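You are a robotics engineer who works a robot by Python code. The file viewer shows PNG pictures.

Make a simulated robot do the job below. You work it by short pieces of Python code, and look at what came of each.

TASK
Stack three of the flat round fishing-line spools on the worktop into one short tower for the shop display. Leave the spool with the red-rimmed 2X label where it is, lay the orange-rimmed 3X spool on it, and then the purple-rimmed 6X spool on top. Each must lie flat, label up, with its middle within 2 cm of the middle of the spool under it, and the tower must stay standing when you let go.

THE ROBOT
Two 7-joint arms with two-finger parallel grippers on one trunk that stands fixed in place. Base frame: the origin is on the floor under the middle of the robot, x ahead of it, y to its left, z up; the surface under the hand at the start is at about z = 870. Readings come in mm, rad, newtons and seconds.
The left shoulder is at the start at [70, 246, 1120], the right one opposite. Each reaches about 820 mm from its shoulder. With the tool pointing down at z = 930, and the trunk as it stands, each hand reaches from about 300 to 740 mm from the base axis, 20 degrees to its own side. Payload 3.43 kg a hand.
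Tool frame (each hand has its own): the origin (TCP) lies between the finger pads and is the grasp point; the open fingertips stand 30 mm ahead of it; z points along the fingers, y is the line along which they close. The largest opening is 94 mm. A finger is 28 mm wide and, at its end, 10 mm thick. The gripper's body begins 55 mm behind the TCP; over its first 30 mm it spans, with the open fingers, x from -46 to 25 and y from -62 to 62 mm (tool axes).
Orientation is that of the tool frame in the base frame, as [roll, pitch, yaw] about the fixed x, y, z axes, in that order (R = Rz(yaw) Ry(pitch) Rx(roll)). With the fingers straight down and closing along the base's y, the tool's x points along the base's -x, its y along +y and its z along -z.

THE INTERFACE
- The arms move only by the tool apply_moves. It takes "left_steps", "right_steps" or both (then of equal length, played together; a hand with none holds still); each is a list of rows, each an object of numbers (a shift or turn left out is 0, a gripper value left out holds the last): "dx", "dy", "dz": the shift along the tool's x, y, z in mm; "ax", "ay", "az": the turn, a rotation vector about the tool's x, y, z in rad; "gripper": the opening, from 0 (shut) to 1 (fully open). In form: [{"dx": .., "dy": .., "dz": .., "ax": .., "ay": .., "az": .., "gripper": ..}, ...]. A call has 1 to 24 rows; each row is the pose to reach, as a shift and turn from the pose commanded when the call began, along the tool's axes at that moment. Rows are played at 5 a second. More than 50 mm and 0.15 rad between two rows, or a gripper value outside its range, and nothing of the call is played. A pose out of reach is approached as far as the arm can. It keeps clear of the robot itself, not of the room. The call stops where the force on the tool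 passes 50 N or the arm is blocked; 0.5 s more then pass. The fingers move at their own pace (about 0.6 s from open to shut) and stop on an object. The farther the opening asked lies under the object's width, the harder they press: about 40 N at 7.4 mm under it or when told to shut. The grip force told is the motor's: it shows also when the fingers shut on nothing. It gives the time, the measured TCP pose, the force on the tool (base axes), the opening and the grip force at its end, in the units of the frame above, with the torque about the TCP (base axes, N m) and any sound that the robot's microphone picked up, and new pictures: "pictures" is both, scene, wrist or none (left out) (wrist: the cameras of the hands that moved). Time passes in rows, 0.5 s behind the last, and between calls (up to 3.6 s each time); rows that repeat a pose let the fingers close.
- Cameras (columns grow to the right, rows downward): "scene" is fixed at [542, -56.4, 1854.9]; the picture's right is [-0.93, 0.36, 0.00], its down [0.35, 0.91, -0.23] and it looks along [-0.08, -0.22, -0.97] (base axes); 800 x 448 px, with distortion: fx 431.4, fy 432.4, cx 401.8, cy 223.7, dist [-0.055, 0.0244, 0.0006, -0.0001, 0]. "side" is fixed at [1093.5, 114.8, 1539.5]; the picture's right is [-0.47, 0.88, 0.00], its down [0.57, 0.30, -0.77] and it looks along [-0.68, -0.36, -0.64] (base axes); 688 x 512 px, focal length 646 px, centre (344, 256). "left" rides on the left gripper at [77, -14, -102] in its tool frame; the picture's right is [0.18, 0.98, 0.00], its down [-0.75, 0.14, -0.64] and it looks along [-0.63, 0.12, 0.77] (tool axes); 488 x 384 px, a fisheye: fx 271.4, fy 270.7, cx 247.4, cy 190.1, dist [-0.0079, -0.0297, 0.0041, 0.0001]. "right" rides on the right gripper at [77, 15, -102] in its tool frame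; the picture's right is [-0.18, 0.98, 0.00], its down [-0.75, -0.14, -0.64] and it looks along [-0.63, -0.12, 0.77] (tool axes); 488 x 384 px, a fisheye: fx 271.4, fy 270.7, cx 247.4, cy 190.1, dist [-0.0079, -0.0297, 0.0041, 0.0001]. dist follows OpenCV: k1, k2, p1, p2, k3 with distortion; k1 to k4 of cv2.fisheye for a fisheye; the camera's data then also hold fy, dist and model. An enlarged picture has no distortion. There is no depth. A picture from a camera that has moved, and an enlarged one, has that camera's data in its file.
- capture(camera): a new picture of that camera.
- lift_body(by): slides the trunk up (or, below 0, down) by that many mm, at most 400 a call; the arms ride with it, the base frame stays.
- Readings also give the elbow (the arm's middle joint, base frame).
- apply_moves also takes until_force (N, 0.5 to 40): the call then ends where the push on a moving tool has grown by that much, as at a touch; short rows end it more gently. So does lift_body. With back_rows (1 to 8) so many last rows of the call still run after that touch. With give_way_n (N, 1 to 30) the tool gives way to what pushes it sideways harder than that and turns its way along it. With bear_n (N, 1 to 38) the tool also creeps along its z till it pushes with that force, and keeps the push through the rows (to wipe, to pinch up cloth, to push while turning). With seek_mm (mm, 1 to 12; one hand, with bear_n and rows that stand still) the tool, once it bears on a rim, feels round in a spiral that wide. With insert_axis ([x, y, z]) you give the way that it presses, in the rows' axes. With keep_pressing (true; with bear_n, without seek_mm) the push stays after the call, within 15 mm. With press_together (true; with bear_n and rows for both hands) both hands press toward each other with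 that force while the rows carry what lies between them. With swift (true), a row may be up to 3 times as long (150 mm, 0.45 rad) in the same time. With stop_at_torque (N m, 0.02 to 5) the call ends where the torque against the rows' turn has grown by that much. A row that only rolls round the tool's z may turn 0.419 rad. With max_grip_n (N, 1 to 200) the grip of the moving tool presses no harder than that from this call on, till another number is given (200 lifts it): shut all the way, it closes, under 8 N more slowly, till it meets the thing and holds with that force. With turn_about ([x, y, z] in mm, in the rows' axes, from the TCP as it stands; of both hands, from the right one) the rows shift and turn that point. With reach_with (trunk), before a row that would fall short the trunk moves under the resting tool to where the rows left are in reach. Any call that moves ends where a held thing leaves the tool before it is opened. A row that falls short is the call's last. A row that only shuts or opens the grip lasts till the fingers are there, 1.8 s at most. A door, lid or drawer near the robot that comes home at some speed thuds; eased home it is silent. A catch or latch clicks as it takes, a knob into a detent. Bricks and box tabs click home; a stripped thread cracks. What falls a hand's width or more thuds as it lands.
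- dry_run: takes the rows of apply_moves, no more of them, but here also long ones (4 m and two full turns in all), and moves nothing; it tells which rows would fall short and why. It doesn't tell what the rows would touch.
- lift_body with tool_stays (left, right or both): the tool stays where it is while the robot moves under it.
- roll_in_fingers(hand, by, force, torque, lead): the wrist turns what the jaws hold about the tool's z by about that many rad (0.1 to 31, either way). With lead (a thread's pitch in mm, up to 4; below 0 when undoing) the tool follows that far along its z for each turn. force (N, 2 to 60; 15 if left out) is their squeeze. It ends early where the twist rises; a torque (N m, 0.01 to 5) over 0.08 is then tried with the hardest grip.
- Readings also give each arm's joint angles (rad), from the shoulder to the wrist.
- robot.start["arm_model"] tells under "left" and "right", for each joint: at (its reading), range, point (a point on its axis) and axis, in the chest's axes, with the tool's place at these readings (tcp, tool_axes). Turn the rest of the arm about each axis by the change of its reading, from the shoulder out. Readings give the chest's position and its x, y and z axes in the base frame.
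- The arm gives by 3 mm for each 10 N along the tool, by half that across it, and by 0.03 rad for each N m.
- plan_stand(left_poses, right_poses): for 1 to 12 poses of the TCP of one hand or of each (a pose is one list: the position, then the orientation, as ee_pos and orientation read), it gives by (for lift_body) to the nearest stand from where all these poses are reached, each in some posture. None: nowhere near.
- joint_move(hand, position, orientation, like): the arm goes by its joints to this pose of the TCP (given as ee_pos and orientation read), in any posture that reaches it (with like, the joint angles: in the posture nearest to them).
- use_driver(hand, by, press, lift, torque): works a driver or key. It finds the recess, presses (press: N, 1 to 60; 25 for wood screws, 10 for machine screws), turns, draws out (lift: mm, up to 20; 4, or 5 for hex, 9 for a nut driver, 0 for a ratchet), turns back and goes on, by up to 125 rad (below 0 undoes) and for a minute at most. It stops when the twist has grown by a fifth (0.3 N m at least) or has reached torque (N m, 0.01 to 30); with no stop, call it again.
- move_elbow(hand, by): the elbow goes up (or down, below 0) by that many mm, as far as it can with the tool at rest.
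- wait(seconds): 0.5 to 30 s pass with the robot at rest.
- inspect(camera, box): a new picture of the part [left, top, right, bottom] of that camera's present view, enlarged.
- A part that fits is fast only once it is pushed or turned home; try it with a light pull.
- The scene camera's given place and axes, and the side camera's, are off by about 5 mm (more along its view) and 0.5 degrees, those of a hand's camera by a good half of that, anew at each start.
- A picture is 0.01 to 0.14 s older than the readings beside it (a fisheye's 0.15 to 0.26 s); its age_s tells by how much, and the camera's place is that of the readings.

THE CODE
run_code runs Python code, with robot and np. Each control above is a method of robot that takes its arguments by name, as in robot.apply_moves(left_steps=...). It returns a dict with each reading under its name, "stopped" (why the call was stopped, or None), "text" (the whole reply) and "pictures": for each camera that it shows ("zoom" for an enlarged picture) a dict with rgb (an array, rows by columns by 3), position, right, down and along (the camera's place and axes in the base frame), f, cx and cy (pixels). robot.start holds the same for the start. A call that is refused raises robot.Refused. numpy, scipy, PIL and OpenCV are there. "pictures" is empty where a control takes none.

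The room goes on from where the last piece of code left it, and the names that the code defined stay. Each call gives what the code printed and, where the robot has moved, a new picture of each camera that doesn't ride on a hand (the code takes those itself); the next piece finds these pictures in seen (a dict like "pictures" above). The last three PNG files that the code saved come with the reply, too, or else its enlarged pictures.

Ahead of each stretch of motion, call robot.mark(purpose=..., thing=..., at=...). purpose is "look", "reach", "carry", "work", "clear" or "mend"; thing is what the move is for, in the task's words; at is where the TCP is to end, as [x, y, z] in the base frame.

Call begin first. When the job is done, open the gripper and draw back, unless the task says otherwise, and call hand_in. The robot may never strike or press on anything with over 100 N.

Request:
begin()

```text
The code runs in /workdir/runs/start0.
t: 0.0
left_ee_pos: [421.6, -45.1, 1124.2]
left_orientation: [3.141, 0.0, 3.141]
left_force: [0.6, -0.3, 0.1]
left_torque: [-0.03, -0.04, -0.02]
left_grip_width: 94.1
left_grasp_force: 0.0
left_joint angles: [2.573, 0.04, 1.014, 1.506, -0.016, -1.637, 1.529]
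left_elbow: [240.3, 232.0, 1356.1]
right_ee_pos: [380.9, -477.5, 1169.7]
right_orientation: [-3.142, 0.001, -3.139]
right_force: [-0.6, 0.4, 0.6]
right_torque: [-0.05, -0.02, -0.03]
right_grip_width: 94.0
right_grasp_force: 0.1
right_joint angles: [2.96, -0.089, -0.773, 1.719, 0.677, -1.621, -0.318]
right_elbow: [145.1, -239.3, 1404.3]
trunk travel left (down, up): [-700.0, 140.0]
chest position: [0.6, -0.9, 1121.2]
chest axes: [[1.0, 0.0002, -0.0001], [-0.0002, 1.0, 0.0001], [0.0001, -0.0001, 1.0]]
at 0 s; pictures: scene, side
```

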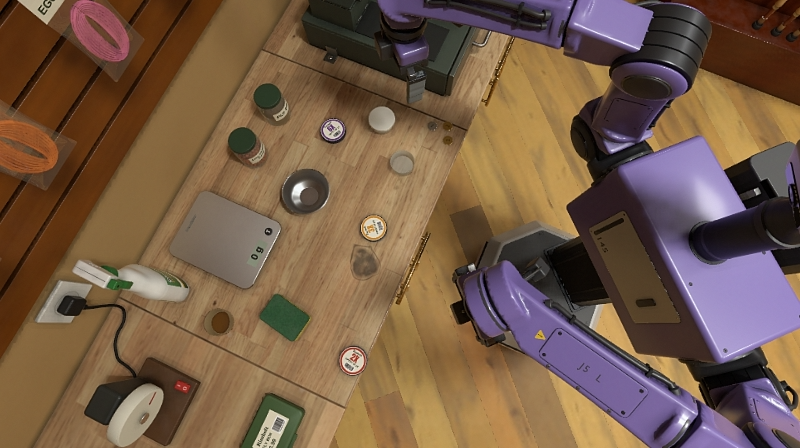

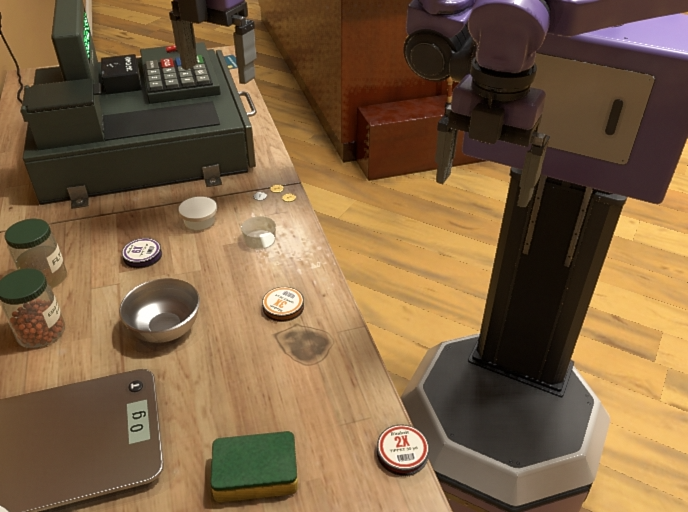

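```python
import numpy as np, cv2
from PIL import Image
print(robot.start.keys())
for k,v in robot.start['pictures'].items():
    print(k,{a:(b if a!='rgb' else b.shape) for a,b in v.items()})
Z={}
for name,cam,box in [('s_red','scene',[323,335,383,385]),('s_or','scene',[343,203,403,253]),('s_pu','scene',[303,105,363,155])]:
    r=robot.inspect(camera=cam,box=box)
    Z[name]=r['pictures']['zoom']
    print({a:(b if a!='rgb' else b.shape) for a,b in Z[name].items()})
```

```text
dict_keys(['stopped', 'text', 't', 'left_ee_pos', 'left_orientation', 'left_force', 'left_torque', 'left_grip_width', 'left_grasp_force', 'left_joint angles', 'left_elbow', 'right_ee_pos', 'right_orientation', 'right_force', 'right_torque', 'right_grip_width', 'right_grasp_force', 'right_joint angles', 'right_elbow', 'trunk travel left (down, up)', 'chest position', 'chest axes', 'pictures', 'arm_model'])
scene {'position': array([ 542. ,  -56.4, 1854.9]), 'right': array([-0.9331,  0.3596,  0.    ]), 'down': array([ 0.3496,  0.9071, -0.2345]), 'along': array([-0.0843, -0.2188, -0.9721]), 'f': 431.4, 'cx': 401.8, 'cy': 223.7, 'fy': 432.4, 'dist': array([-0.055 ,  0.0244,  0.0006, -0.0001,  0.    ]), 'model': 'radial', 'age_s': 0.103, 'rgb': (448, 800, 3)}
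right {'position': array([ 302.1, -463.3, 1271.7]), 'right': array([ 0.1841,  0.9829, -0.0023]), 'down': array([ 0.7533, -0.1397,  0.6426]), 'along': array([ 0.6313, -0.1201, -0.7662]), 'f': 271.4, 'cx': 247.4, 'cy': 190.1, 'fy': 270.7, 'dist': array([-0.0079, -0.0297,  0.0041,  0.0001]), 'model': 'fisheye', 'age_s': 0.227, 'rgb': (384, 488, 3)}
left {'position': array([ 344.2,  -60.7, 1226.9]), 'right': array([-1.856e-01,  9.826e-01, -9.000e-04]), 'down': array([0.7522, 0.1426, 0.6434]), 'along': array([ 0.6323,  0.1188, -0.7656]), 'f': 271.4, 'cx': 247.4, 'cy': 190.1, 'fy': 270.7, 'dist': array([-0.0079, -0.0297,  0.0041,  0.0001]), 'model': 'fisheye', 'age_s': 0.193, 'rgb': (384, 488, 3)}
side {'position': array([1093.5,  114.8, 1539.5]), 'right': array([-0.4673,  0.8841,  0.    ]), 'down': array([ 0.5667,  0.2996, -0.7675]), 'along': array([-0.6786, -0.3587, -0.641 ]), 'f': 645.8, 'cx': 344.0, 'cy': 256.0, 'age_s': 0.119, 'rgb': (512, 688, 3)}
{'position': array([ 542. ,  -56.4, 1854.9]), 'right': array([-0.9331,  0.3596,  0.    ]), 'down': array([ 0.3496,  0.9071, -0.2345]), 'along': array([-0.0843, -0.2188, -0.9721]), 'f': 3799.6, 'cx': 832.9, 'cy': -981.3, 'age_s': 0.103, 'rgb': (448, 800, 3)}
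{'position': array([ 542. ,  -56.4, 1854.9]), 'right': array([-0.9331,  0.3596,  0.    ]), 'down': array([ 0.3496,  0.9071, -0.2345]), 'along': array([-0.0843, -0.2188, -0.9721]), 'f': 3869.4, 'cx': 658.7, 'cy': 185.4, 'age_s': 0.103, 'rgb': (448, 800, 3)}
{'position': array([ 542. ,  -56.4, 1854.9]), 'right': array([-0.9331,  0.3596,  0.    ]), 'down': array([ 0.3496,  0.9071, -0.2345]), 'along': array([-0.0843, -0.2188, -0.9721]), 'f': 3818.4, 'cx': 1012.1, 'cy': 1056.1, 'age_s': 0.103, 'rgb': (448, 800, 3)}
at 0 s; pictures: 002_zoom.png, 003_zoom.png, 004_zoom.png
```

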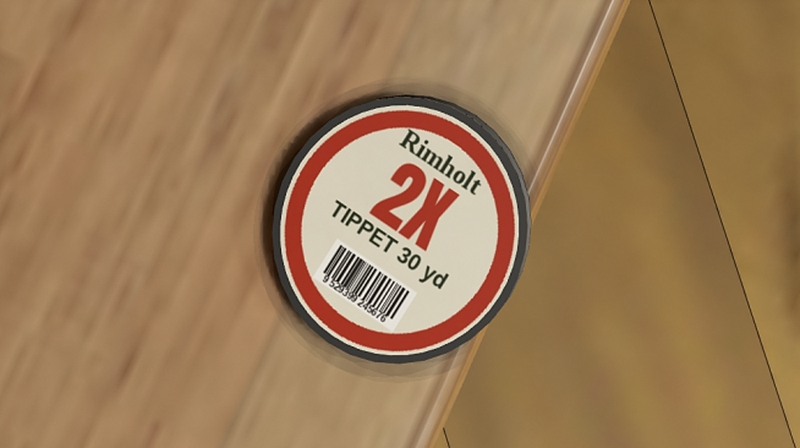

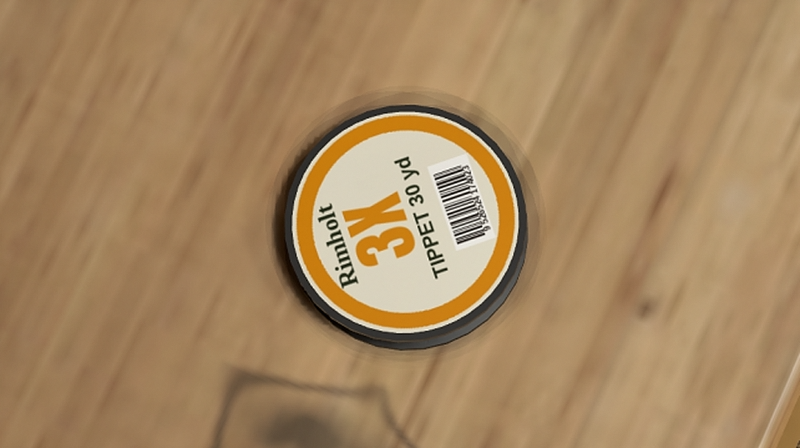

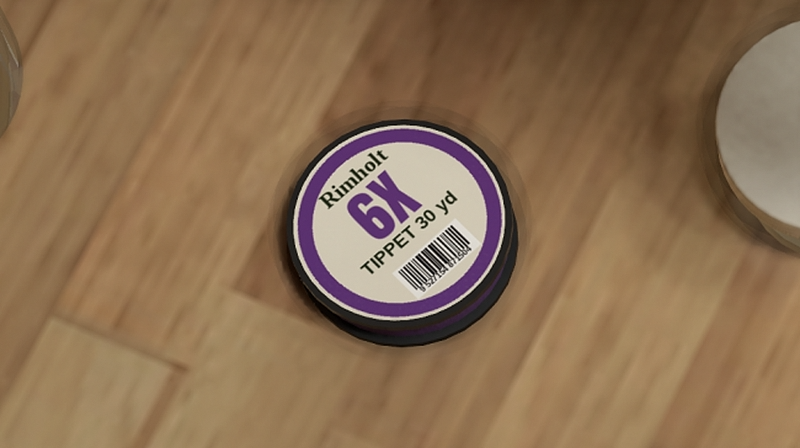

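```python
for name,cam,box in [('d_red','side',[363,415,443,485]),('d_or','side',[243,268,323,338]),('d_pu','side',[102,217,182,287])]:
    r=robot.inspect(camera=cam,box=box)
    Z[name]=r['pictures']['zoom']
    print({a:(b if a!='rgb' else b.shape) for a,b in Z[name].items()})
print(robot.start['arm_model'])
```

```text
{'position': array([1093.5,  114.8, 1539.5]), 'right': array([-0.4673,  0.8841,  0.    ]), 'down': array([ 0.5667,  0.2996, -0.7675]), 'along': array([-0.6786, -0.3587, -0.641 ]), 'f': 4723.7, 'cx': -87.5, 'cy': -1163.0, 'age_s': 0.119, 'rgb': (512, 688, 3)}
{'position': array([1093.5,  114.8, 1539.5]), 'right': array([-0.4673,  0.8841,  0.    ]), 'down': array([ 0.5667,  0.2996, -0.7675]), 'along': array([-0.6786, -0.3587, -0.641 ]), 'f': 4723.7, 'cx': 790.2, 'cy': -87.8, 'age_s': 0.119, 'rgb': (512, 688, 3)}
{'position': array([1093.5,  114.8, 1539.5]), 'right': array([-0.4673,  0.8841,  0.    ]), 'down': array([ 0.5667,  0.2996, -0.7675]), 'along': array([-0.6786, -0.3587, -0.641 ]), 'f': 4723.7, 'cx': 1821.5, 'cy': 285.3, 'age_s': 0.119, 'rgb': (512, 688, 3)}
{'left': {'at': [2.57296, 0.04102, 1.01351, 1.50552, -0.01606, -1.63694, 1.52856], 'range': [[-1.15192, 2.96706], [-0.40143, 2.56563], [-2.56563, 2.56563], [0.03491, 2.51327], [-2.86234, 2.86234], [-2.86234, 2.86234], [-3.00197, 3.00197]], 'point': [[69.9, 177.2, 0.1], [69.9, 246.4, 0.0], [116.6, 250.0, 73.2], [239.4, 233.2, 236.3], [307.8, 145.8, 240.3], [421.2, -46.1, 194.8], [421.2, -46.1, 139.8]], 'axis': [[0.0, -1.0, 0.0001], [-0.8427, 0.0001, 0.5384], [-0.538, -0.0411, -0.842], [0.7035, 0.5283, -0.4753], [-0.4985, 0.8435, 0.1998], [-0.8655, -0.0369, 0.4996], [-0.0007, 0.0006, 1.0]], 'slides': [False, False, False, False, False, False, False], 'tcp': [421.3, -46.2, 4.8], 'tool_axes': [[-1.0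, -0.0007, -0.0007], [-0.0007, 1.0, -0.0006], [0.0007, -0.0006, -1.0]]}, 'right': {'at': [2.96008, -0.08814, -0.77405, 1.71897, 0.67736, -1.62071, -0.31765], 'range': [[-1.15192, 2.96706], [-0.40143, 2.56563], [-2.56563, 2.56563], [0.03491, 2.51327], [-2.86234, 2.86234], [-2.86234, 2.86234], [-3.00197, 3.00197]], 'point': [[69.9, -176.9, 0.1], [69.9, -246.1, 0.1], [85.5, -238.5, 85.2], [143.1, -241.2, 281.8], [224.3, -316.8, 287.5], [379.0, -476.4, 239.2], [379.0, -476.4, 184.2]], 'axis': [[0.0, -1.0, 0.0001], [0.9836, 0.0, -0.1804], [0.1797, 0.0882, 0.9798], [0.6762, 0.7123, -0.1882], [0.6801, -0.7017, -0.2122], [-0.2698, -0.8232, -0.4996], [0.0001, -0.0008, -1.0]], 'slides': [False, False, False, False, False, False, False], 'tcp': [379.0, -476.5, 49.2], 'tool_axes': [[-1.0, -0.0007, -0.0001], [-0.0007, 1.0, -0.0008], [0.0001, -0.0008, -1.0]]}}
at 0 s; pictures: 005_zoom.png, 006_zoom.png, 007_zoom.png
```

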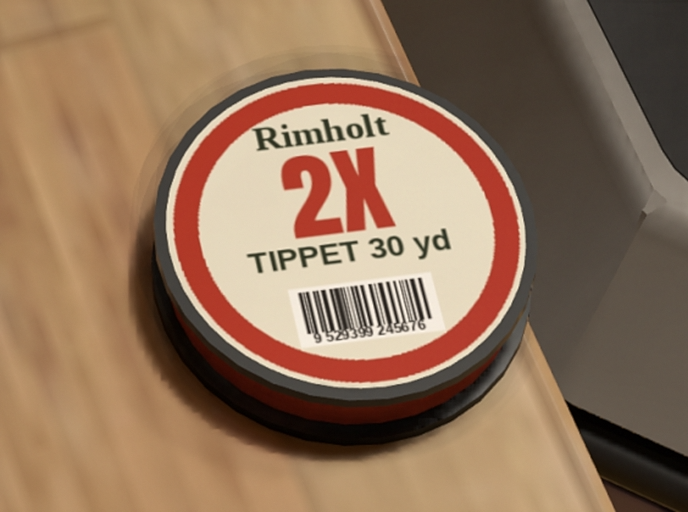

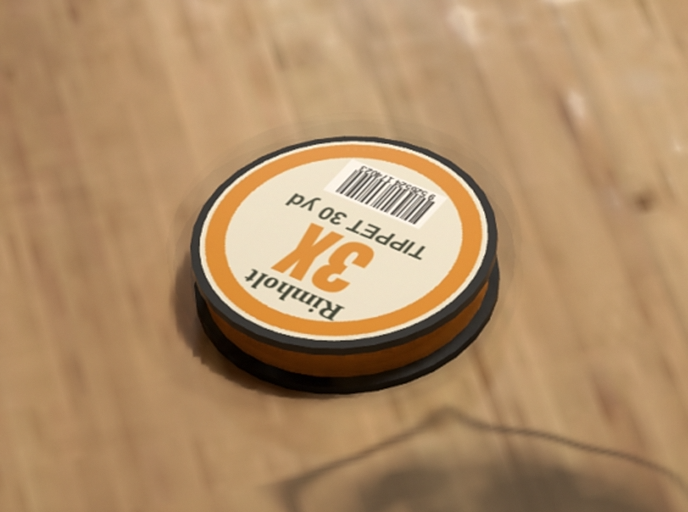

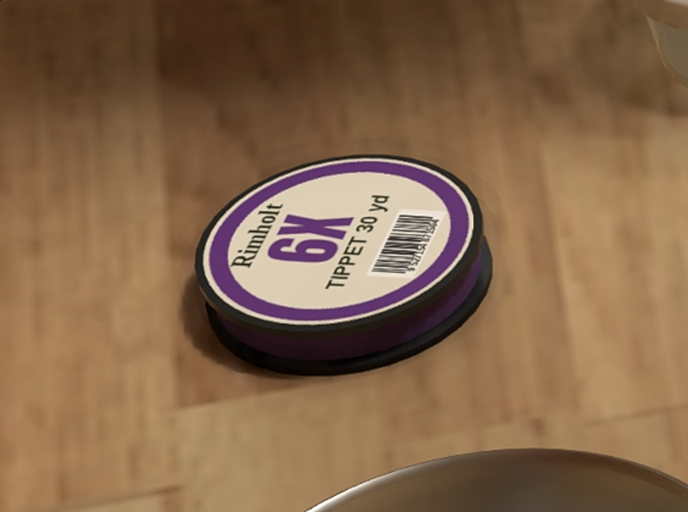

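```python
from scipy.optimize import least_squares
from scipy.spatial.transform import Rotation as Rot
def rays(P,uv):
    uv=np.atleast_2d(np.array(uv,float))
    f=P['f'];fy=P.get('fy',f)
    K=np.array([[f,0,P['cx']],[0,fy,P['cy']],[0,0,1]])
    m=P.get('model')
    if m=='fisheye':
        xy=cv2.fisheye.undistortPoints(uv.reshape(-1,1,2),K,np.array(P['dist'])).reshape(-1,2)
    elif m=='radial':
        xy=cv2.undistortPoints(uv.reshape(-1,1,2),K,np.array(P['dist'])).reshape(-1,2)
    else:
        xy=(uv-[P['cx'],P['cy']])/[f,fy]
    d=xy[:,:1]*P['right']+xy[:,1:]*P['down']+P['along']
    return d/np.linalg.norm(d,axis=1,keepdims=True)
def onz(P,uv,z):
    d=rays(P,uv); t=(z-P['position'][2])/d[:,2]
    return P['position']+d*t[:,None]
def proj(P,X):
    X=np.atleast_2d(np.array(X,float))-P['position']
    c=np.stack([X@P['right'],X@P['down'],X@P['along']],1)
    f=P['f'];fy=P.get('fy',f)
    K=np.array([[f,0,P['cx']],[0,fy,P['cy']],[0,0,1]])
    m=P.get('model')
    if m=='fisheye':
        return cv2.fisheye.projectPoints(c.reshape(-1,1,3),np.zeros(3),np.zeros(3),K,np.array(P['dist']))[0].reshape(-1,2)
    if m=='radial':
        return cv2.projectPoints(c,np.zeros(3),np.zeros(3),K,np.array(P['dist']))[0].reshape(-1,2)
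    return c[:,:2]/c[:,2:]*[f,fy]+[P['cx'],P['cy']]
def colmask(rgb,col):
    h=cv2.cvtColor(np.ascontiguousarray(rgb),cv2.COLOR_RGB2HSV).astype(int)
    H,S,V=h[...,0],h[...,1],h[...,2]
    if col=='red': m=((H<8)|(H>172))&(S>140)&(V>120)
    if col=='or': m=(H>=10)&(H<24)&(S>170)&(V>165)
    if col=='pu': m=(H>125)&(H<160)&(S>90)&(V>75)
    return m.astype(np.uint8)
def ring(P,col):
    m=colmask(P['rgb'],col)
    cs,_=cv2.findContours(m,cv2.RETR_EXTERNAL,cv2.CHAIN_APPROX_NONE)
    c=max(cs,key=lambda c:cv2.contourArea(cv2.convexHull(c)))
    return c.reshape(-1,2).astype(float)
def circ(X):
    A=np.c_[2*X[:,:2],np.ones(len(X))];s=np.linalg.lstsq(A,(X[:,:2]**2).sum(1),rcond=None)[0]
    r=np.sqrt(s[2]+s[0]**2+s[1]**2)
    return s[:2],r,np.std(np.linalg.norm(X[:,:2]-s[:2],axis=1))
for col in ['red','or','pu']:
    for z in [875,880,885,890]:
        print(col,z,[tuple(np.round(a,1) for a in circ(onz(Z[p+col],ring(Z[p+col],col),z))) for p in ['s_','d_']])
```

```text
red 875 [(array([667.1, -29. ]), np.float64(28.1), np.float64(0.1)), (array([668.5, -30.3]), np.float64(27.8), np.float64(0.1))]
red 880 [(array([666.4, -29.2]), np.float64(28.0), np.float64(0.1)), (array([671.7, -29.2]), np.float64(27.6), np.float64(0.1))]
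red 885 [(array([665.8, -29.3]), np.float64(27.8), np.float64(0.1)), (array([674.9, -28.2]), np.float64(27.4), np.float64(0.1))]
red 890 [(array([665.2, -29.5]), np.float64(27.7), np.float64(0.1)), (array([678.1, -27.1]), np.float64(27.2), np.float64(0.1))]
or 875 [(array([ 521.9, -291.9]), np.float64(28.1), np.float64(0.1)), (array([ 523.5, -289. ]), np.float64(26.1), np.float64(1.5))]
or 880 [(array([ 522. , -290.6]), np.float64(28.0), np.float64(0.1)), (array([ 527.8, -285.9]), np.float64(25.9), np.float64(1.5))]
or 885 [(array([ 522.1, -289.4]), np.float64(27.9), np.float64(0.1)), (array([ 532.1, -282.9]), np.float64(25.7), np.float64(1.5))]
or 890 [(array([ 522.2, -288.2]), np.float64(27.7), np.float64(0.1)), (array([ 536.4, -279.9]), np.float64(25.5), np.float64(1.5))]
pu 875 [(array([ 530.4, -561.6]), np.float64(28.1), np.float64(0.1)), (array([ 529.7, -555.6]), np.float64(27.6), np.float64(0.1))]
pu 880 [(array([ 530.4, -559. ]), np.float64(28.0), np.float64(0.1)), (array([ 533.9, -550.5]), np.float64(27.4), np.float64(0.1))]
pu 885 [(array([ 530.5, -556.4]), np.float64(27.8), np.float64(0.1)), (array([ 538.2, -545.5]), np.float64(27.2), np.float64(0.1))]
pu 890 [(array([ 530.5, -553.8]), np.float64(27.7), np.float64(0.1)), (array([ 542.4, -540.4]), np.float64(27.0), np.float64(0.1))]
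at 0 s; pictures: none, as the robot has not moved
```

```python
W={}
for c in ['left','right']:
    r=robot.capture(camera=c); W[c]=r['pictures'][c]
    Image.fromarray(W[c]['rgb']).resize((976,768),Image.LANCZOS).save(f'w_{c}.png')
    print(c,W[c]['position'],proj(W[c],[[667,-29,875],[522,-291,875],[530,-560,875]]))
```

```text
left [ 344.2  -60.7 1226.9] [[231.2545453  201.94190957]
 [ 82.46446837 110.37049562]
 [-10.8890386  112.60701045]]
right [ 302.1 -463.3 1271.7] [[460.34760089 172.62973113]
 [370.17023543 124.24568992]
 [216.94856583 149.5078171 ]]
at 0 s; pictures: w_left.png, w_right.png
```

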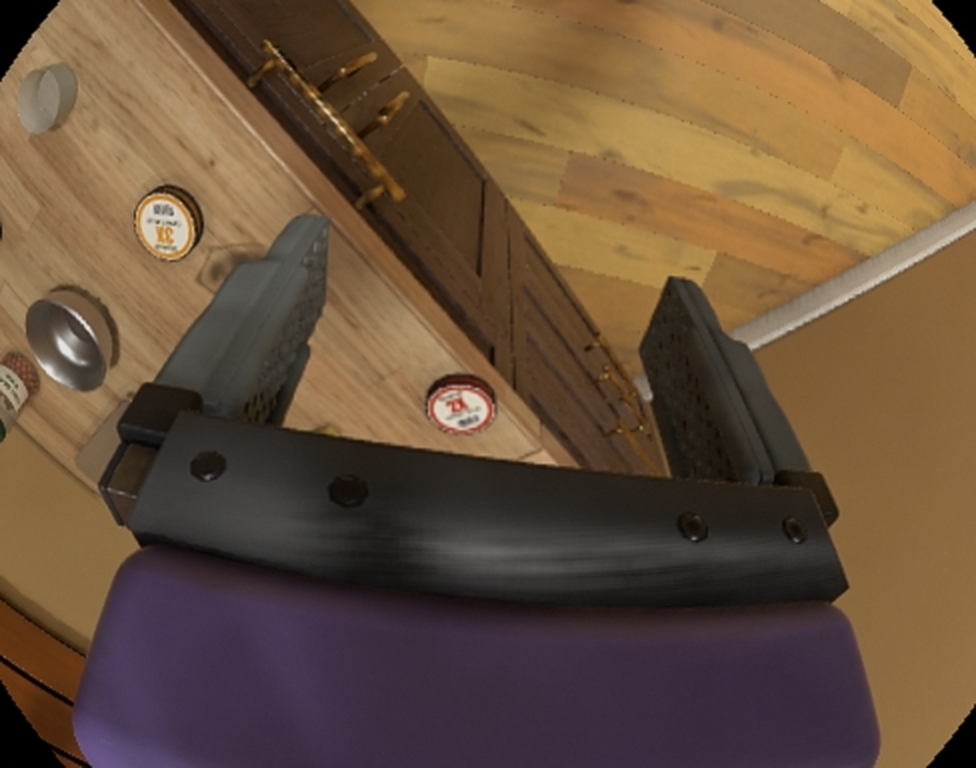

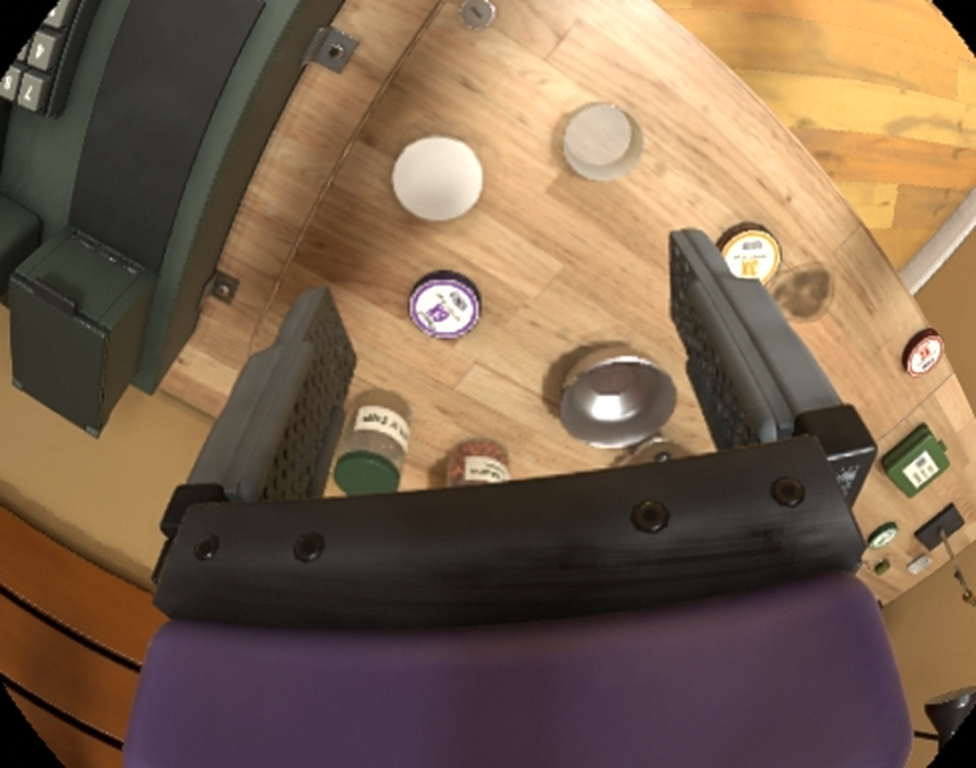

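```python
for name,cam,c,h in [('l_red','left',(231,203),32),('l_or','left',(83,112),32),('r_pu','right',(222,153),32),('r_or','right',(374,128),32),('r_red','right',(461,176),26)]:
    r=robot.inspect(camera=cam,box=[c[0]-h,c[1]-h,c[0]+h,c[1]+h])
    Z[name]=r['pictures']['zoom']
    print(name,{a:(b if a!='rgb' else b.shape) for a,b in Z[name].items()})
Image.fromarray(np.hstack([Z[n]['rgb'] for n in ['l_red','l_or']])).save('a.png')
Image.fromarray(np.hstack([Z[n]['rgb'] for n in ['r_pu','r_or','r_red']])).save('b.png')
```

```text
l_red {'position': array([ 344.2,  -60.7, 1226.9]), 'right': array([-1.856e-01,  9.826e-01, -9.000e-04]), 'down': array([0.7522, 0.1426, 0.6434]), 'along': array([ 0.6323,  0.1188, -0.7656]), 'f': 1820.5, 'cx': 356.6, 'cy': 154.7, 'age_s': 0.193, 'rgb': (488, 488, 3)}
l_or {'position': array([ 344.2,  -60.7, 1226.9]), 'right': array([-1.856e-01,  9.826e-01, -9.000e-04]), 'down': array([0.7522, 0.1426, 0.6434]), 'along': array([ 0.6323,  0.1188, -0.7656]), 'f': 1093.9, 'cx': 1077.5, 'cy': 649.7, 'age_s': 0.193, 'rgb': (488, 488, 3)}
r_pu {'position': array([ 302.1, -463.3, 1271.7]), 'right': array([ 0.1841,  0.9829, -0.0023]), 'down': array([ 0.7533, -0.1397,  0.6426]), 'along': array([ 0.6313, -0.1201, -0.7662]), 'f': 1820.5, 'cx': 421.1, 'cy': 502.6, 'age_s': 0.227, 'rgb': (488, 488, 3)}
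r_or {'position': array([ 302.1, -463.3, 1271.7]), 'right': array([ 0.1841,  0.9829, -0.0023]), 'down': array([ 0.7533, -0.1397,  0.6426]), 'along': array([ 0.6313, -0.1201, -0.7662]), 'f': 1437.9, 'cx': -525.7, 'cy': 628.9, 'age_s': 0.227, 'rgb': (488, 488, 3)}
r_red {'position': array([ 302.1, -463.3, 1271.7]), 'right': array([ 0.1841,  0.9829, -0.0023]), 'down': array([ 0.7533, -0.1397,  0.6426]), 'along': array([ 0.6313, -0.1201, -0.7662]), 'f': 1084.3, 'cx': -911.7, 'cy': 326.7, 'age_s': 0.227, 'rgb': (488, 488, 3)}
at 0 s; pictures: a.png, b.png
```

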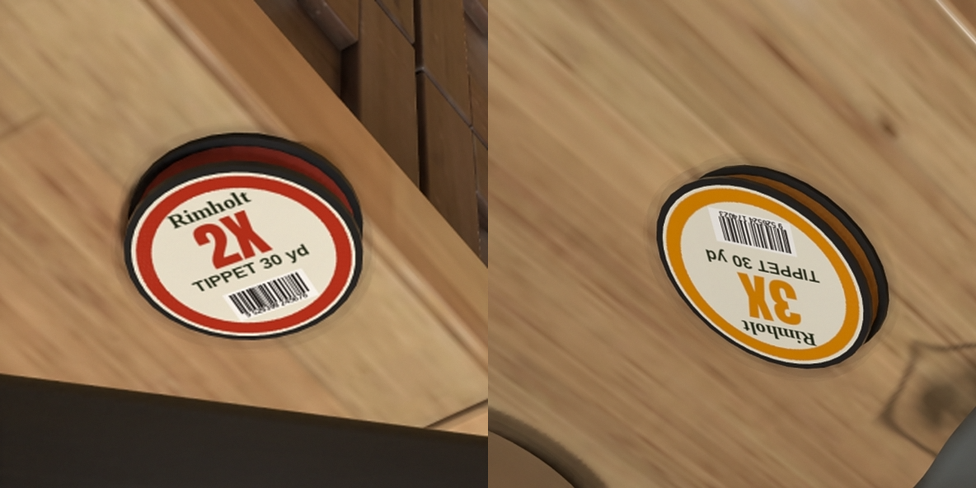

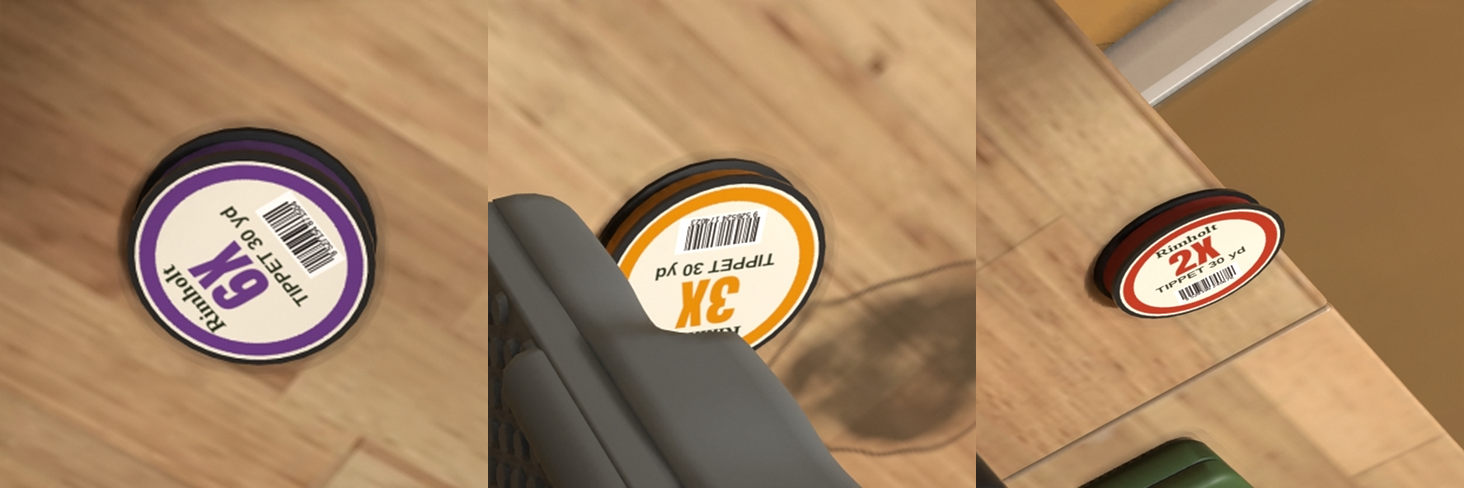

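```python
def colmask(rgb,col):
    h=cv2.cvtColor(np.ascontiguousarray(rgb),cv2.COLOR_RGB2HSV).astype(int)
    H,S,V=h[...,0],h[...,1],h[...,2]
    if col=='red': m=((H<8)|(H>172))&(S>140)&(V>120)
    if col=='or': m=(H>=10)&(H<24)&(S>160)&(V>175)
    if col=='pu': m=(H>125)&(H<160)&(S>90)&(V>85)
    return m.astype(np.uint8)
def ringpts(P,col,z=877):
    c=ring(P,col)
    hull=cv2.convexHull(c.astype(np.int32)).reshape(-1,2).astype(np.float32)
    d=np.array([cv2.pointPolygonTest(hull,(float(u),float(v)),True) for u,v in c])
    c=c[d<1.2]
    for i in range(4):
        X=onz(P,c,z); ce,r,s=circ(X)
        e=np.abs(np.linalg.norm(X[:,:2]-ce,axis=1)-r)
        c=c[e<max(0.3,2*s)]
    return c
obs={}
for n in Z:
    col=n.split('_')[1]
    c=ringpts(Z[n],col); obs[n]=c[::max(1,len(c)//60)]
    print(n,len(c),[tuple(np.round(a,1) for a in circ(onz(Z[n],c,z))) for z in [875,885]])
def adj(P,p):
    R=Rot.from_rotvec(p[3:]).as_matrix()
    Q=dict(P);Q['position']=P['position']+p[:3]
    for k in ['right','down','along']:Q[k]=R@P[k]
    return Q
cams='sdlr'; cols=['red','or','pu']
sig={'s':(5,.0087),'d':(5,.0087),'l':(3,.005),'r':(3,.005)}
def res(x):
    out=[]
    z,rad=x[6],x[7]
    for n,c in obs.items():
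        i=cams.index(n[0]); j=cols.index(n.split('_')[1])
        Q=adj(Z[n],x[8+6*i:14+6*i])
        X=onz(Q,c,z)
        out.append((np.linalg.norm(X[:,:2]-x[2*j:2*j+2],axis=1)-rad)/0.15/np.sqrt(len(c)))
    for i,k in enumerate(cams):
        p=x[8+6*i:14+6*i]; out.append(p[:3]/sig[k][0]); out.append(p[3:]/sig[k][1])
    return np.concatenate(out)
x0=np.r_[667,-29,522,-291,530,-560,877,28,np.zeros(24)]
S=least_squares(res,x0,x_scale=np.r_[np.ones(8),np.tile([1,1,1,.002,.002,.002],4)])
print(S.cost,S.x[:8].round(1),np.sqrt(np.diag(np.linalg.inv(S.jac.T@S.jac)))[:8].round(1));print(S.x[8:].reshape(4,6).round(4))
```

```text
s_red 668 [(array([667.1, -29. ]), np.float64(28.1), np.float64(0.1)), (array([665.8, -29.3]), np.float64(27.8), np.float64(0.1))]
s_or 607 [(array([ 521.9, -291.9]), np.float64(28.2), np.float64(0.1)), (array([ 522.1, -289.5]), np.float64(27.9), np.float64(0.1))]
s_pu 550 [(array([ 530.4, -561.6]), np.float64(28.1), np.float64(0.1)), (array([ 530.5, -556.4]), np.float64(27.8), np.float64(0.1))]
d_red 911 [(array([668.5, -30.3]), np.float64(27.8), np.float64(0.1)), (array([674.9, -28.2]), np.float64(27.4), np.float64(0.1))]
d_or 661 [(array([ 523.5, -289. ]), np.float64(27.6), np.float64(0.1)), (array([ 532. , -282.9]), np.float64(27.2), np.float64(0.1))]
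d_pu 591 [(array([ 529.7, -555.6]), np.float64(27.6), np.float64(0.1)), (array([ 538.2, -545.5]), np.float64(27.2), np.float64(0.1))]
l_red 531 [(array([675.2, -29. ]), np.float64(28.3), np.float64(0.1)), (array([665.8, -29.9]), np.float64(27.5), np.float64(0.1))]
l_or 500 [(array([ 527.7, -293. ]), np.float64(28.2), np.float64(0.1)), (array([ 522.5, -286.4]), np.float64(27.4), np.float64(0.1))]
r_pu 585 [(array([ 542.4, -553.6]), np.float64(28.3), np.float64(0.1)), (array([ 536.4, -551.3]), np.float64(27.6), np.float64(0.1))]
r_or 333 [(array([ 535.9, -280.6]), np.float64(28.6), np.float64(0.1)), (array([ 530. , -285.2]), np.float64(27.8), np.float64(0.1))]
r_red 318 [(array([686.4, -12.4]), np.float64(28.6), np.float64(0.2)), (array([676.7, -23.8]), np.float64(27.8), np.float64(0.2))]
6.34506257677832 [ 669.2  -29.6  525.3 -287.8  532.6 -552.9  885.1   27.6] [2.4 2.2 2.1 2.1 2.4 2.8 3.1 0.1]
[[ 1.1941e+00 -1.8689e+00 -4.9072e+00  2.2000e-03 -2.8000e-03 -3.7000e-03]
 [ 1.9582e+00  1.8808e+00  1.7024e+00 -6.0000e-04  7.7000e-03  4.4000e-03]
 [ 1.1371e+00  5.3500e-02  1.5686e+00 -7.0000e-04 -1.4000e-03  7.0000e-04]
 [-2.2719e+00 -5.7800e-02 -4.1480e-01 -4.9000e-03  3.0000e-03  1.0000e-03]]
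at 0 s; pictures: none, as the robot has not moved
```

```python
C={c:S.x[2*j:2*j+2].copy() for j,c in enumerate(cols)}; ZT=S.x[6]
def A(n):
    i=cams.index(n[0]); return adj(Z[n],S.x[8+6*i:14+6*i])
th=np.linspace(0,2*np.pi,90)
ims=[]
for n in ['d_red','d_or','d_pu']:
    Q=A(n); im=Q['rgb'].copy(); ce=circ(onz(Q,obs[n],ZT))[0]
    for z,colr in [(ZT,(0,255,0)),(ZT-15,(0,255,255))]:
        uv=proj(Q,np.c_[ce[0]+31*np.cos(th),ce[1]+31*np.sin(th),np.full(90,z)])
        for p in uv: cv2.circle(im,tuple(np.round(p).astype(int)),1,colr,-1)
    ims.append(im[40:470,120:570])
Image.fromarray(np.hstack(ims)).save('a.png')
sc=adj(robot.start['pictures']['scene'],S.x[8:14]); sd=adj(robot.start['pictures']['side'],S.x[14:20])
def tri(lst):
    M=np.zeros((3,3));b=np.zeros(3)
    for P,uv in lst:
        d=rays(P,uv)[0];N=np.eye(3)-np.outer(d,d);M+=N;b+=N@P['position']
    return np.linalg.solve(M,b).round(0)
for n,a,b in [('white',(381,118),(198,207)),('cup',(402,161),(258,226)),('bowl',(304,191),(160,303)),('jar1',(267,96),(28,233)),('jar2',(242,140),(22,285)),('sponge',(284,316),(254,458))]:
    print(n,tri([(sc,a),(sd,b)]))
print('edge',onz(sc,[(345,410),(466,131)],870).round())
# top-down map
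xs=np.arange(900,150,-1.);ys=np.arange(200,-950,-1.)
G=np.array([[x,y,870] for x in xs for y in ys]);uv=proj(sc,G).reshape(len(xs),len(ys),2).astype(np.float32)
m=cv2.remap(sc['rgb'],uv[...,0],uv[...,1],cv2.INTER_CUBIC)
for x in range(200,901,100): cv2.line(m,(0,900-x),(1149,900-x),(255,255,255),1); cv2.putText(m,str(x),(2,900-x-2),0,.45,(255,255,0))
for y in range(-900,201,100): cv2.line(m,(200-y,0),(200-y,749),(255,255,255),1); cv2.putText(m,str(y),(200-y+2,14),0,.45,(255,255,0))
Image.fromarray(m).save('b.png')
```

```text
white [ 415. -528.  905.]
cup [ 408. -409.  902.]
bowl [ 642. -414.  922.]
jar1 [ 647. -649.  961.]
jar2 [ 731. -565.  961.]
sponge [ 774. -170.  901.]
edge [[ 722.   60.  870.]
 [ 227. -437.  870.]]
at 0 s; pictures: a.png, b.png
```

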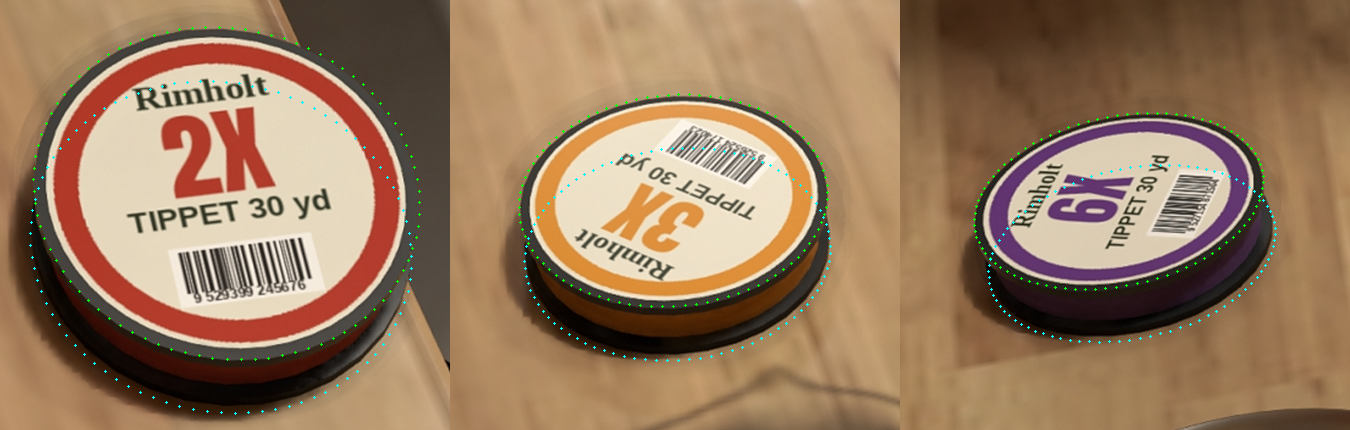

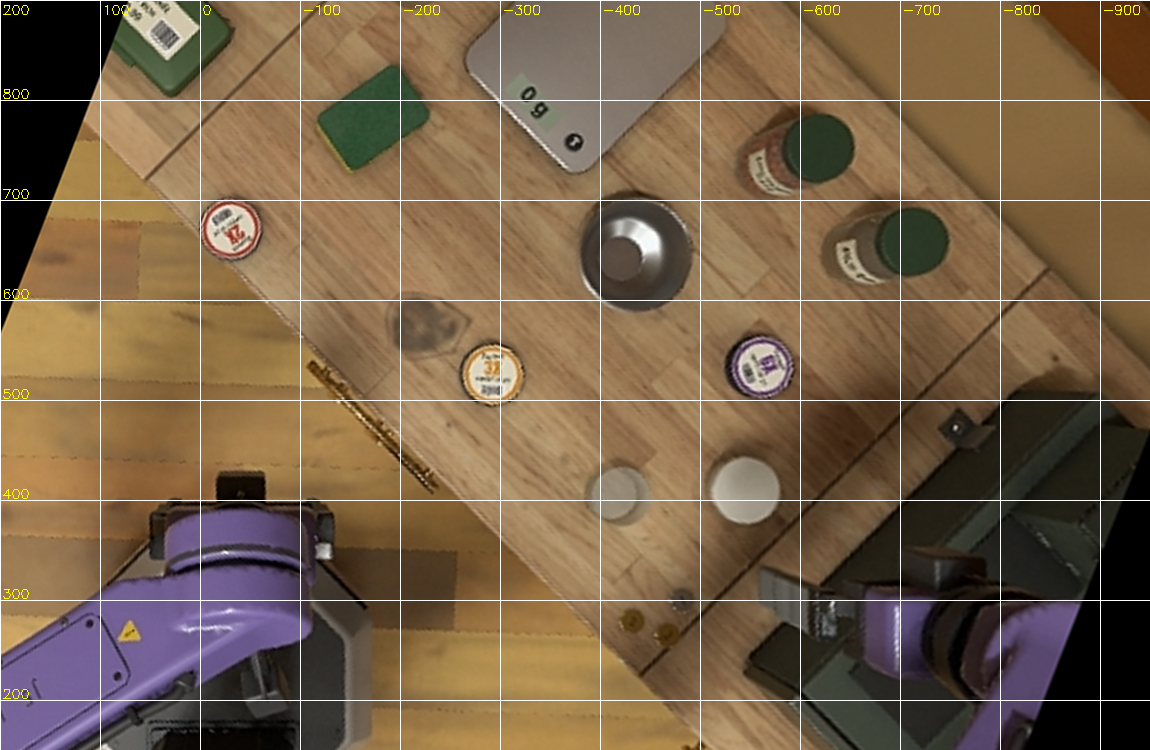

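```python
def Rof(o): return Rot.from_euler('xyz',o).as_matrix()
D=np.diag([-1.,1,-1])
def Rt(yaw,lean):
    return Rot.from_euler('z',yaw,degrees=True).as_matrix()@Rot.from_euler('y',-lean,degrees=True).as_matrix()@D
def row(p0,R0,p,R,g=None):
    d=R0.T@(np.array(p)-p0); a=Rot.from_matrix(R0.T@R).as_rotvec()
    r=dict(dx=d[0],dy=d[1],dz=d[2],ax=a[0],ay=a[1],az=a[2]); r={k:float(v) for k,v in r.items()}
    if g is not None: r['gripper']=float(g)
    return r
st=robot.start
pR=np.array(st['right_ee_pos']);RR=Rof(st['right_orientation'])
pL=np.array(st['left_ee_pos']);RL=Rof(st['left_orientation'])
print(Rt(20,12)[:,2])
for lean in [0,8,12]:
    rows=[row(pR,RR,[520,-288,960],Rt(0,lean)),row(pR,RR,[520,-288,902],Rt(0,lean)),row(pR,RR,[540,-260,960],Rt(0,lean)),row(pR,RR,[664,-32,960],Rt(20,lean)),row(pR,RR,[664,-32,915],Rt(20,lean))]
    print(lean,robot.dry_run(right_steps=rows)['text'])
r=robot.inspect(camera='side',box=[420,100,570,220]); Z2={'gl':r['pictures']['zoom']}
r=robot.inspect(camera='side',box=[155,0,275,95]); Z2['gr']=r['pictures']['zoom']
r=robot.inspect(camera='scene',box=[380,50,450,110]); Z2['gr_s']=r['pictures']['zoom']
```

```text
[ 0.19537308  0.07110999 -0.9781476 ]
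0 right hand would fall short: row 4, 5 (row 4: the arm would meet the other arm; short by 49.0 mm and 0.052 rad; no clear posture reaches the last pose from here; it does with the tool turned by [0.087, -0.244, 0.0] rad about the base axes; with reach_with the robot looks for a place from which the rows are in reach)
8 right hand would fall short: row 4 (row 4: the arm would meet the other arm; short by 53.0 mm and 0.07 rad; another posture of the arm reaches the last pose; with reach_with the robot looks for a place from which the rows are in reach)
12 right hand would fall short: row 4 (row 4: the arm would meet the other arm; short by 61.0 mm and 0.07 rad; the last pose is in reach with the trunk moved by -50.0 mm; with reach_with the robot looks for a place from which the rows are in reach)
at 0 s; pictures: scene, side, 018_zoom.png, 019_zoom.png, 020_zoom.png
```

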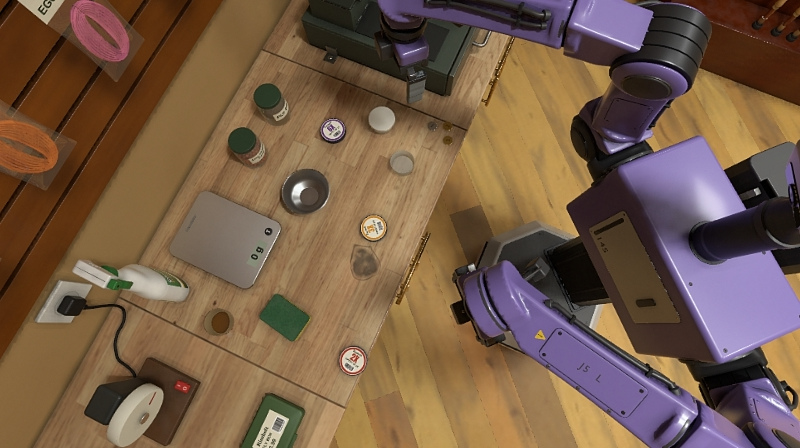

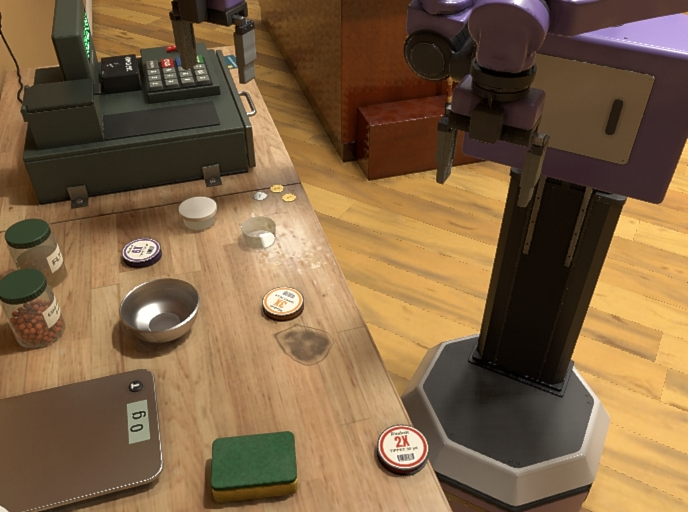

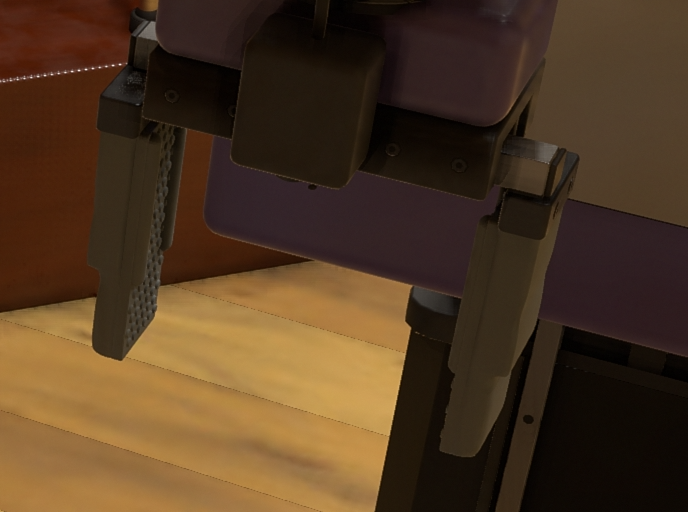

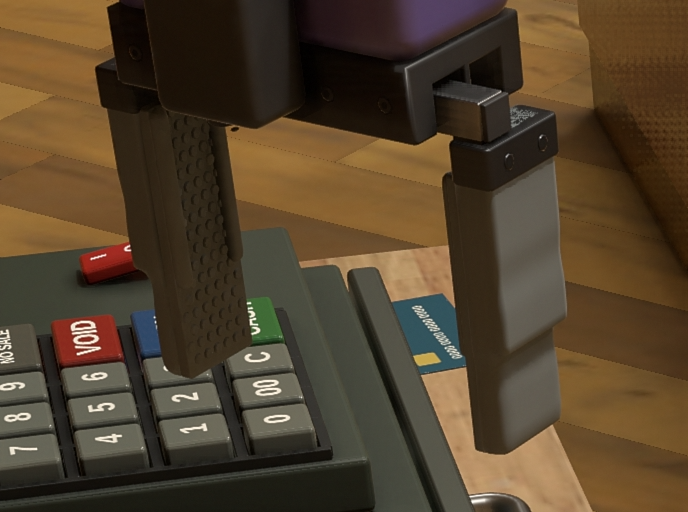

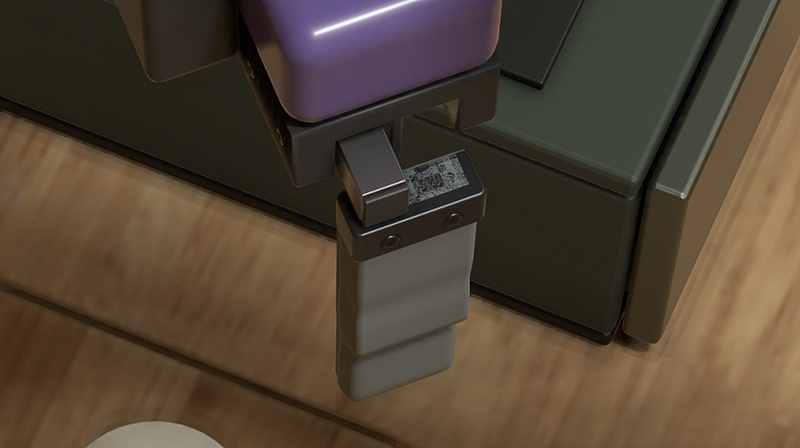

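```python
for lp in [[400,130,1124],[380,200,1124]]:
  for lean in [0,5,8,12]:
    way=[([520,-288,960],0),([520,-288,902],0),([540,-260,950],0),([664,-32,950],20),([664,-32,915],20),([664,-32,965],20),([530,-550,965],-15),([530,-550,902],-15),([530,-550,975],-15),([664,-32,965],20),([664,-32,928],20)]
    rows=[row(pR,RR,p,Rt(y,lean)) for p,y in way]
    lrows=[row(pL,RL,lp,RL) for _ in way]
    print(lp,lean,robot.dry_run(right_steps=rows,left_steps=lrows)['text'])
```

```text
[400, 130, 1124] 0 right hand would fall short: row 4, 5, 6, 10, 11 (row 4: the arm is stretched; short by 4.0 mm and 0.0 rad; no clear posture reaches the last pose from here; it does with the tool turned by [0.087, -0.244, 0.0] rad about the base axes; with reach_with the robot looks for a place from which the rows are in reach)
[400, 130, 1124] 5 every row is in reach
[400, 130, 1124] 8 every row is in reach
[400, 130, 1124] 12 every row is in reach
[380, 200, 1124] 0 right hand would fall short: row 4, 5, 6, 10, 11 (row 4: the arm is stretched; short by 4.0 mm and 0.0 rad; no clear posture reaches the last pose from here; it does with the tool turned by [0.087, -0.244, 0.0] rad about the base axes; with reach_with the robot looks for a place from which the rows are in reach)
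[380, 200, 1124] 5 every row is in reach
[380, 200, 1124] 8 every row is in reach
[380, 200, 1124] 12 every row is in reach
at 0 s; pictures: scene, side
```

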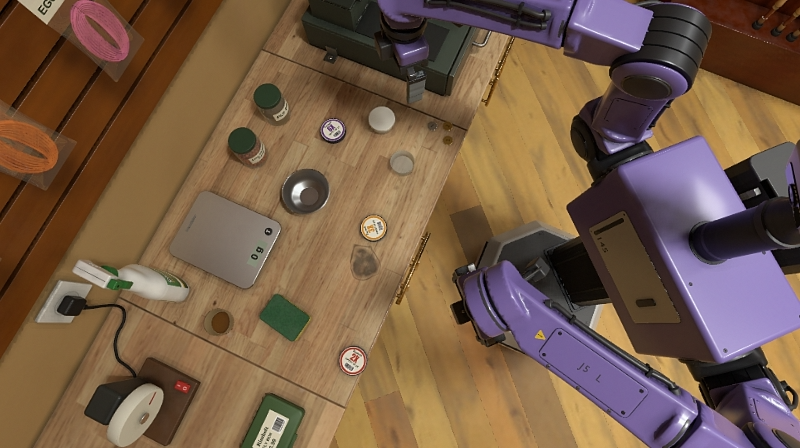

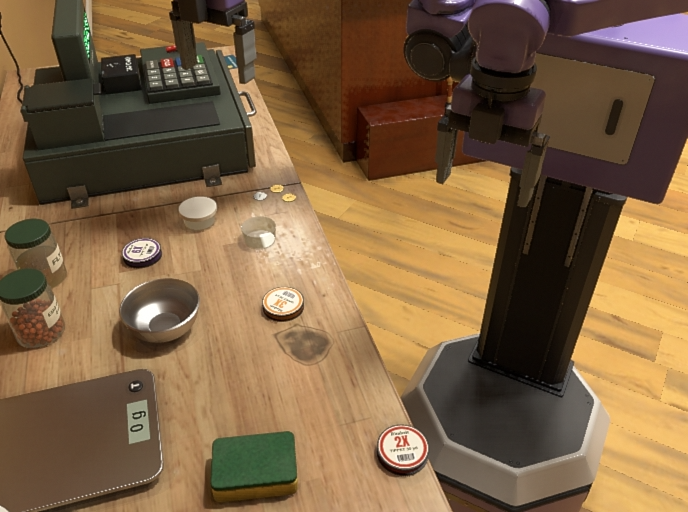

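```python
from scipy.interpolate import CubicSpline, PchipInterpolator
from scipy.spatial.transform import Slerp
LEAN=7
cur=dict(robot.start)
def pose(h): return np.array(cur[h+'_ee_pos'],float),Rof(cur[h+'_orientation'])
def path(h,pts,R1,n=None,g=None,vmax=42,rot_span=(0,1),g_span=(0,1)):
    """smooth eased path through pts (Bezier-smoothed polyline)"""
    p0,R0=pose(h); Pn=np.vstack([p0]+[np.array(p,float) for p in pts])
    t=np.linspace(0,1,400)[:,None]; B=[np.tile(p,(400,1)) for p in Pn]
    while len(B)>1: B=[(1-t)*a+t*b for a,b in zip(B[:-1],B[1:])]
    B=B[0]; s=np.r_[0,np.cumsum(np.linalg.norm(np.diff(B,axis=0),axis=1))]; L=s[-1]
    ang=np.linalg.norm(Rot.from_matrix(R0.T@R1).as_rotvec())
    if n is None: n=int(max(2,np.ceil(1.35*L/vmax),np.ceil(1.35*ang/0.13/(rot_span[1]-rot_span[0]))))
    u=np.arange(1,n+1)/n; e=0.35*u+0.65*(3*u**2-2*u**3)
    sl=Slerp([0,1],Rot.from_matrix([R0,R1])); rows=[];ps=[]
    g0=cur[h+'_grip_width']/94
    for k in e:
        p=np.array([np.interp(k*L,s,B[:,i]) for i in range(3)]); ps.append(p)
        kr=np.clip((k-rot_span[0])/(rot_span[1]-rot_span[0]),0,1)
        kg=np.clip((k-g_span[0])/(g_span[1]-g_span[0]),0,1)
        rows.append(row(p0,R0,p,sl(kr).as_matrix(),None if g is None else float(np.clip(g0+(g-g0)*kg,0,1))))
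    return rows,np.array(ps)
def go(**kw):
    r=robot.apply_moves(**kw); cur.update({k:v for k,v in r.items() if k not in('pictures',)}); print(r['text']); return r
def tcp_for(xy,ztip,R): return np.r_[xy,ztip]-30*R[:,2]
R1=Rt(5,LEAN)
pre=tcp_for(C['or'],925,R1)
rows,ps=path('right',[[490,-320,1090],pre+[0,0,70],pre],R1)
lrows,lps=path('left',[[400,160,1124]],RL,n=len(rows))
print(ps.round(), robot.dry_run(right_steps=rows,left_steps=lrows)['text'])
robot.mark(purpose='reach',thing='orange-rimmed 3X spool',at=[float(v) for v in pre])
r=go(right_steps=rows,left_steps=lrows,pictures='wrist')
P=r['pictures']['right']; Image.fromarray(P['rgb']).resize((976,768),Image.LANCZOS).save('w_right.png')
print(pre,proj(P,[np.r_[C['or'],ZT]]))
```

```text
[[ 389. -465. 1164.]
 [ 402. -447. 1154.]
 [ 419. -423. 1140.]
 [ 438. -397. 1123.]
 [ 458. -369. 1103.]
 [ 478. -343. 1080.]
 [ 496. -319. 1053.]
 [ 509. -302. 1024.]
 [ 518. -292.  995.]
 [ 521. -289.  971.]
 [ 522. -288.  955.]] every row is in reach
t: 2.9
left_ee_pos: [399.4, 159.5, 1125.7]
left_orientation: [-3.14, 0.002, 3.139]
left_force: [-0.2, 1.0, 0.1]
left_torque: [-0.02, 0.0, 0.01]
left_grip_width: 94.1
left_grasp_force: 0.0
left_joint angles: [2.731, 0.696, 0.871, 1.988, -0.216, -1.759, 1.473]
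left_elbow: [179.2, 414.6, 1327.9]
right_ee_pos: [519.9, -286.2, 954.4]
right_orientation: [-3.141, 0.12, -3.058]
right_force: [0.4, 1.9, -0.3]
right_torque: [0.02, -0.02, -0.01]
right_grip_width: 94.0
right_grasp_force: 0.1
right_joint angles: [2.574, -0.211, -0.264, 1.827, 0.744, -0.859, -0.333]
right_elbow: [246.4, -194.8, 1344.3]
left joints allow a turn about the tool's z of: [5.585, -1.745]
right joints allow a turn about the tool's z of: [0.524, -4.014]
trunk travel left (down, up): [-700.0, 140.0]
chest position: [0.6, -0.6, 1121.2]
chest axes: [[1.0, 0.0, -0.0001], [0.0, 1.0, -0.0001], [0.0001, 0.0001, 1.0]]
[ 521.60883028 -288.11267613  954.77638455] [[244.44493851 115.81908939]]
at 3 s; pictures: scene, side, w_right.png
```

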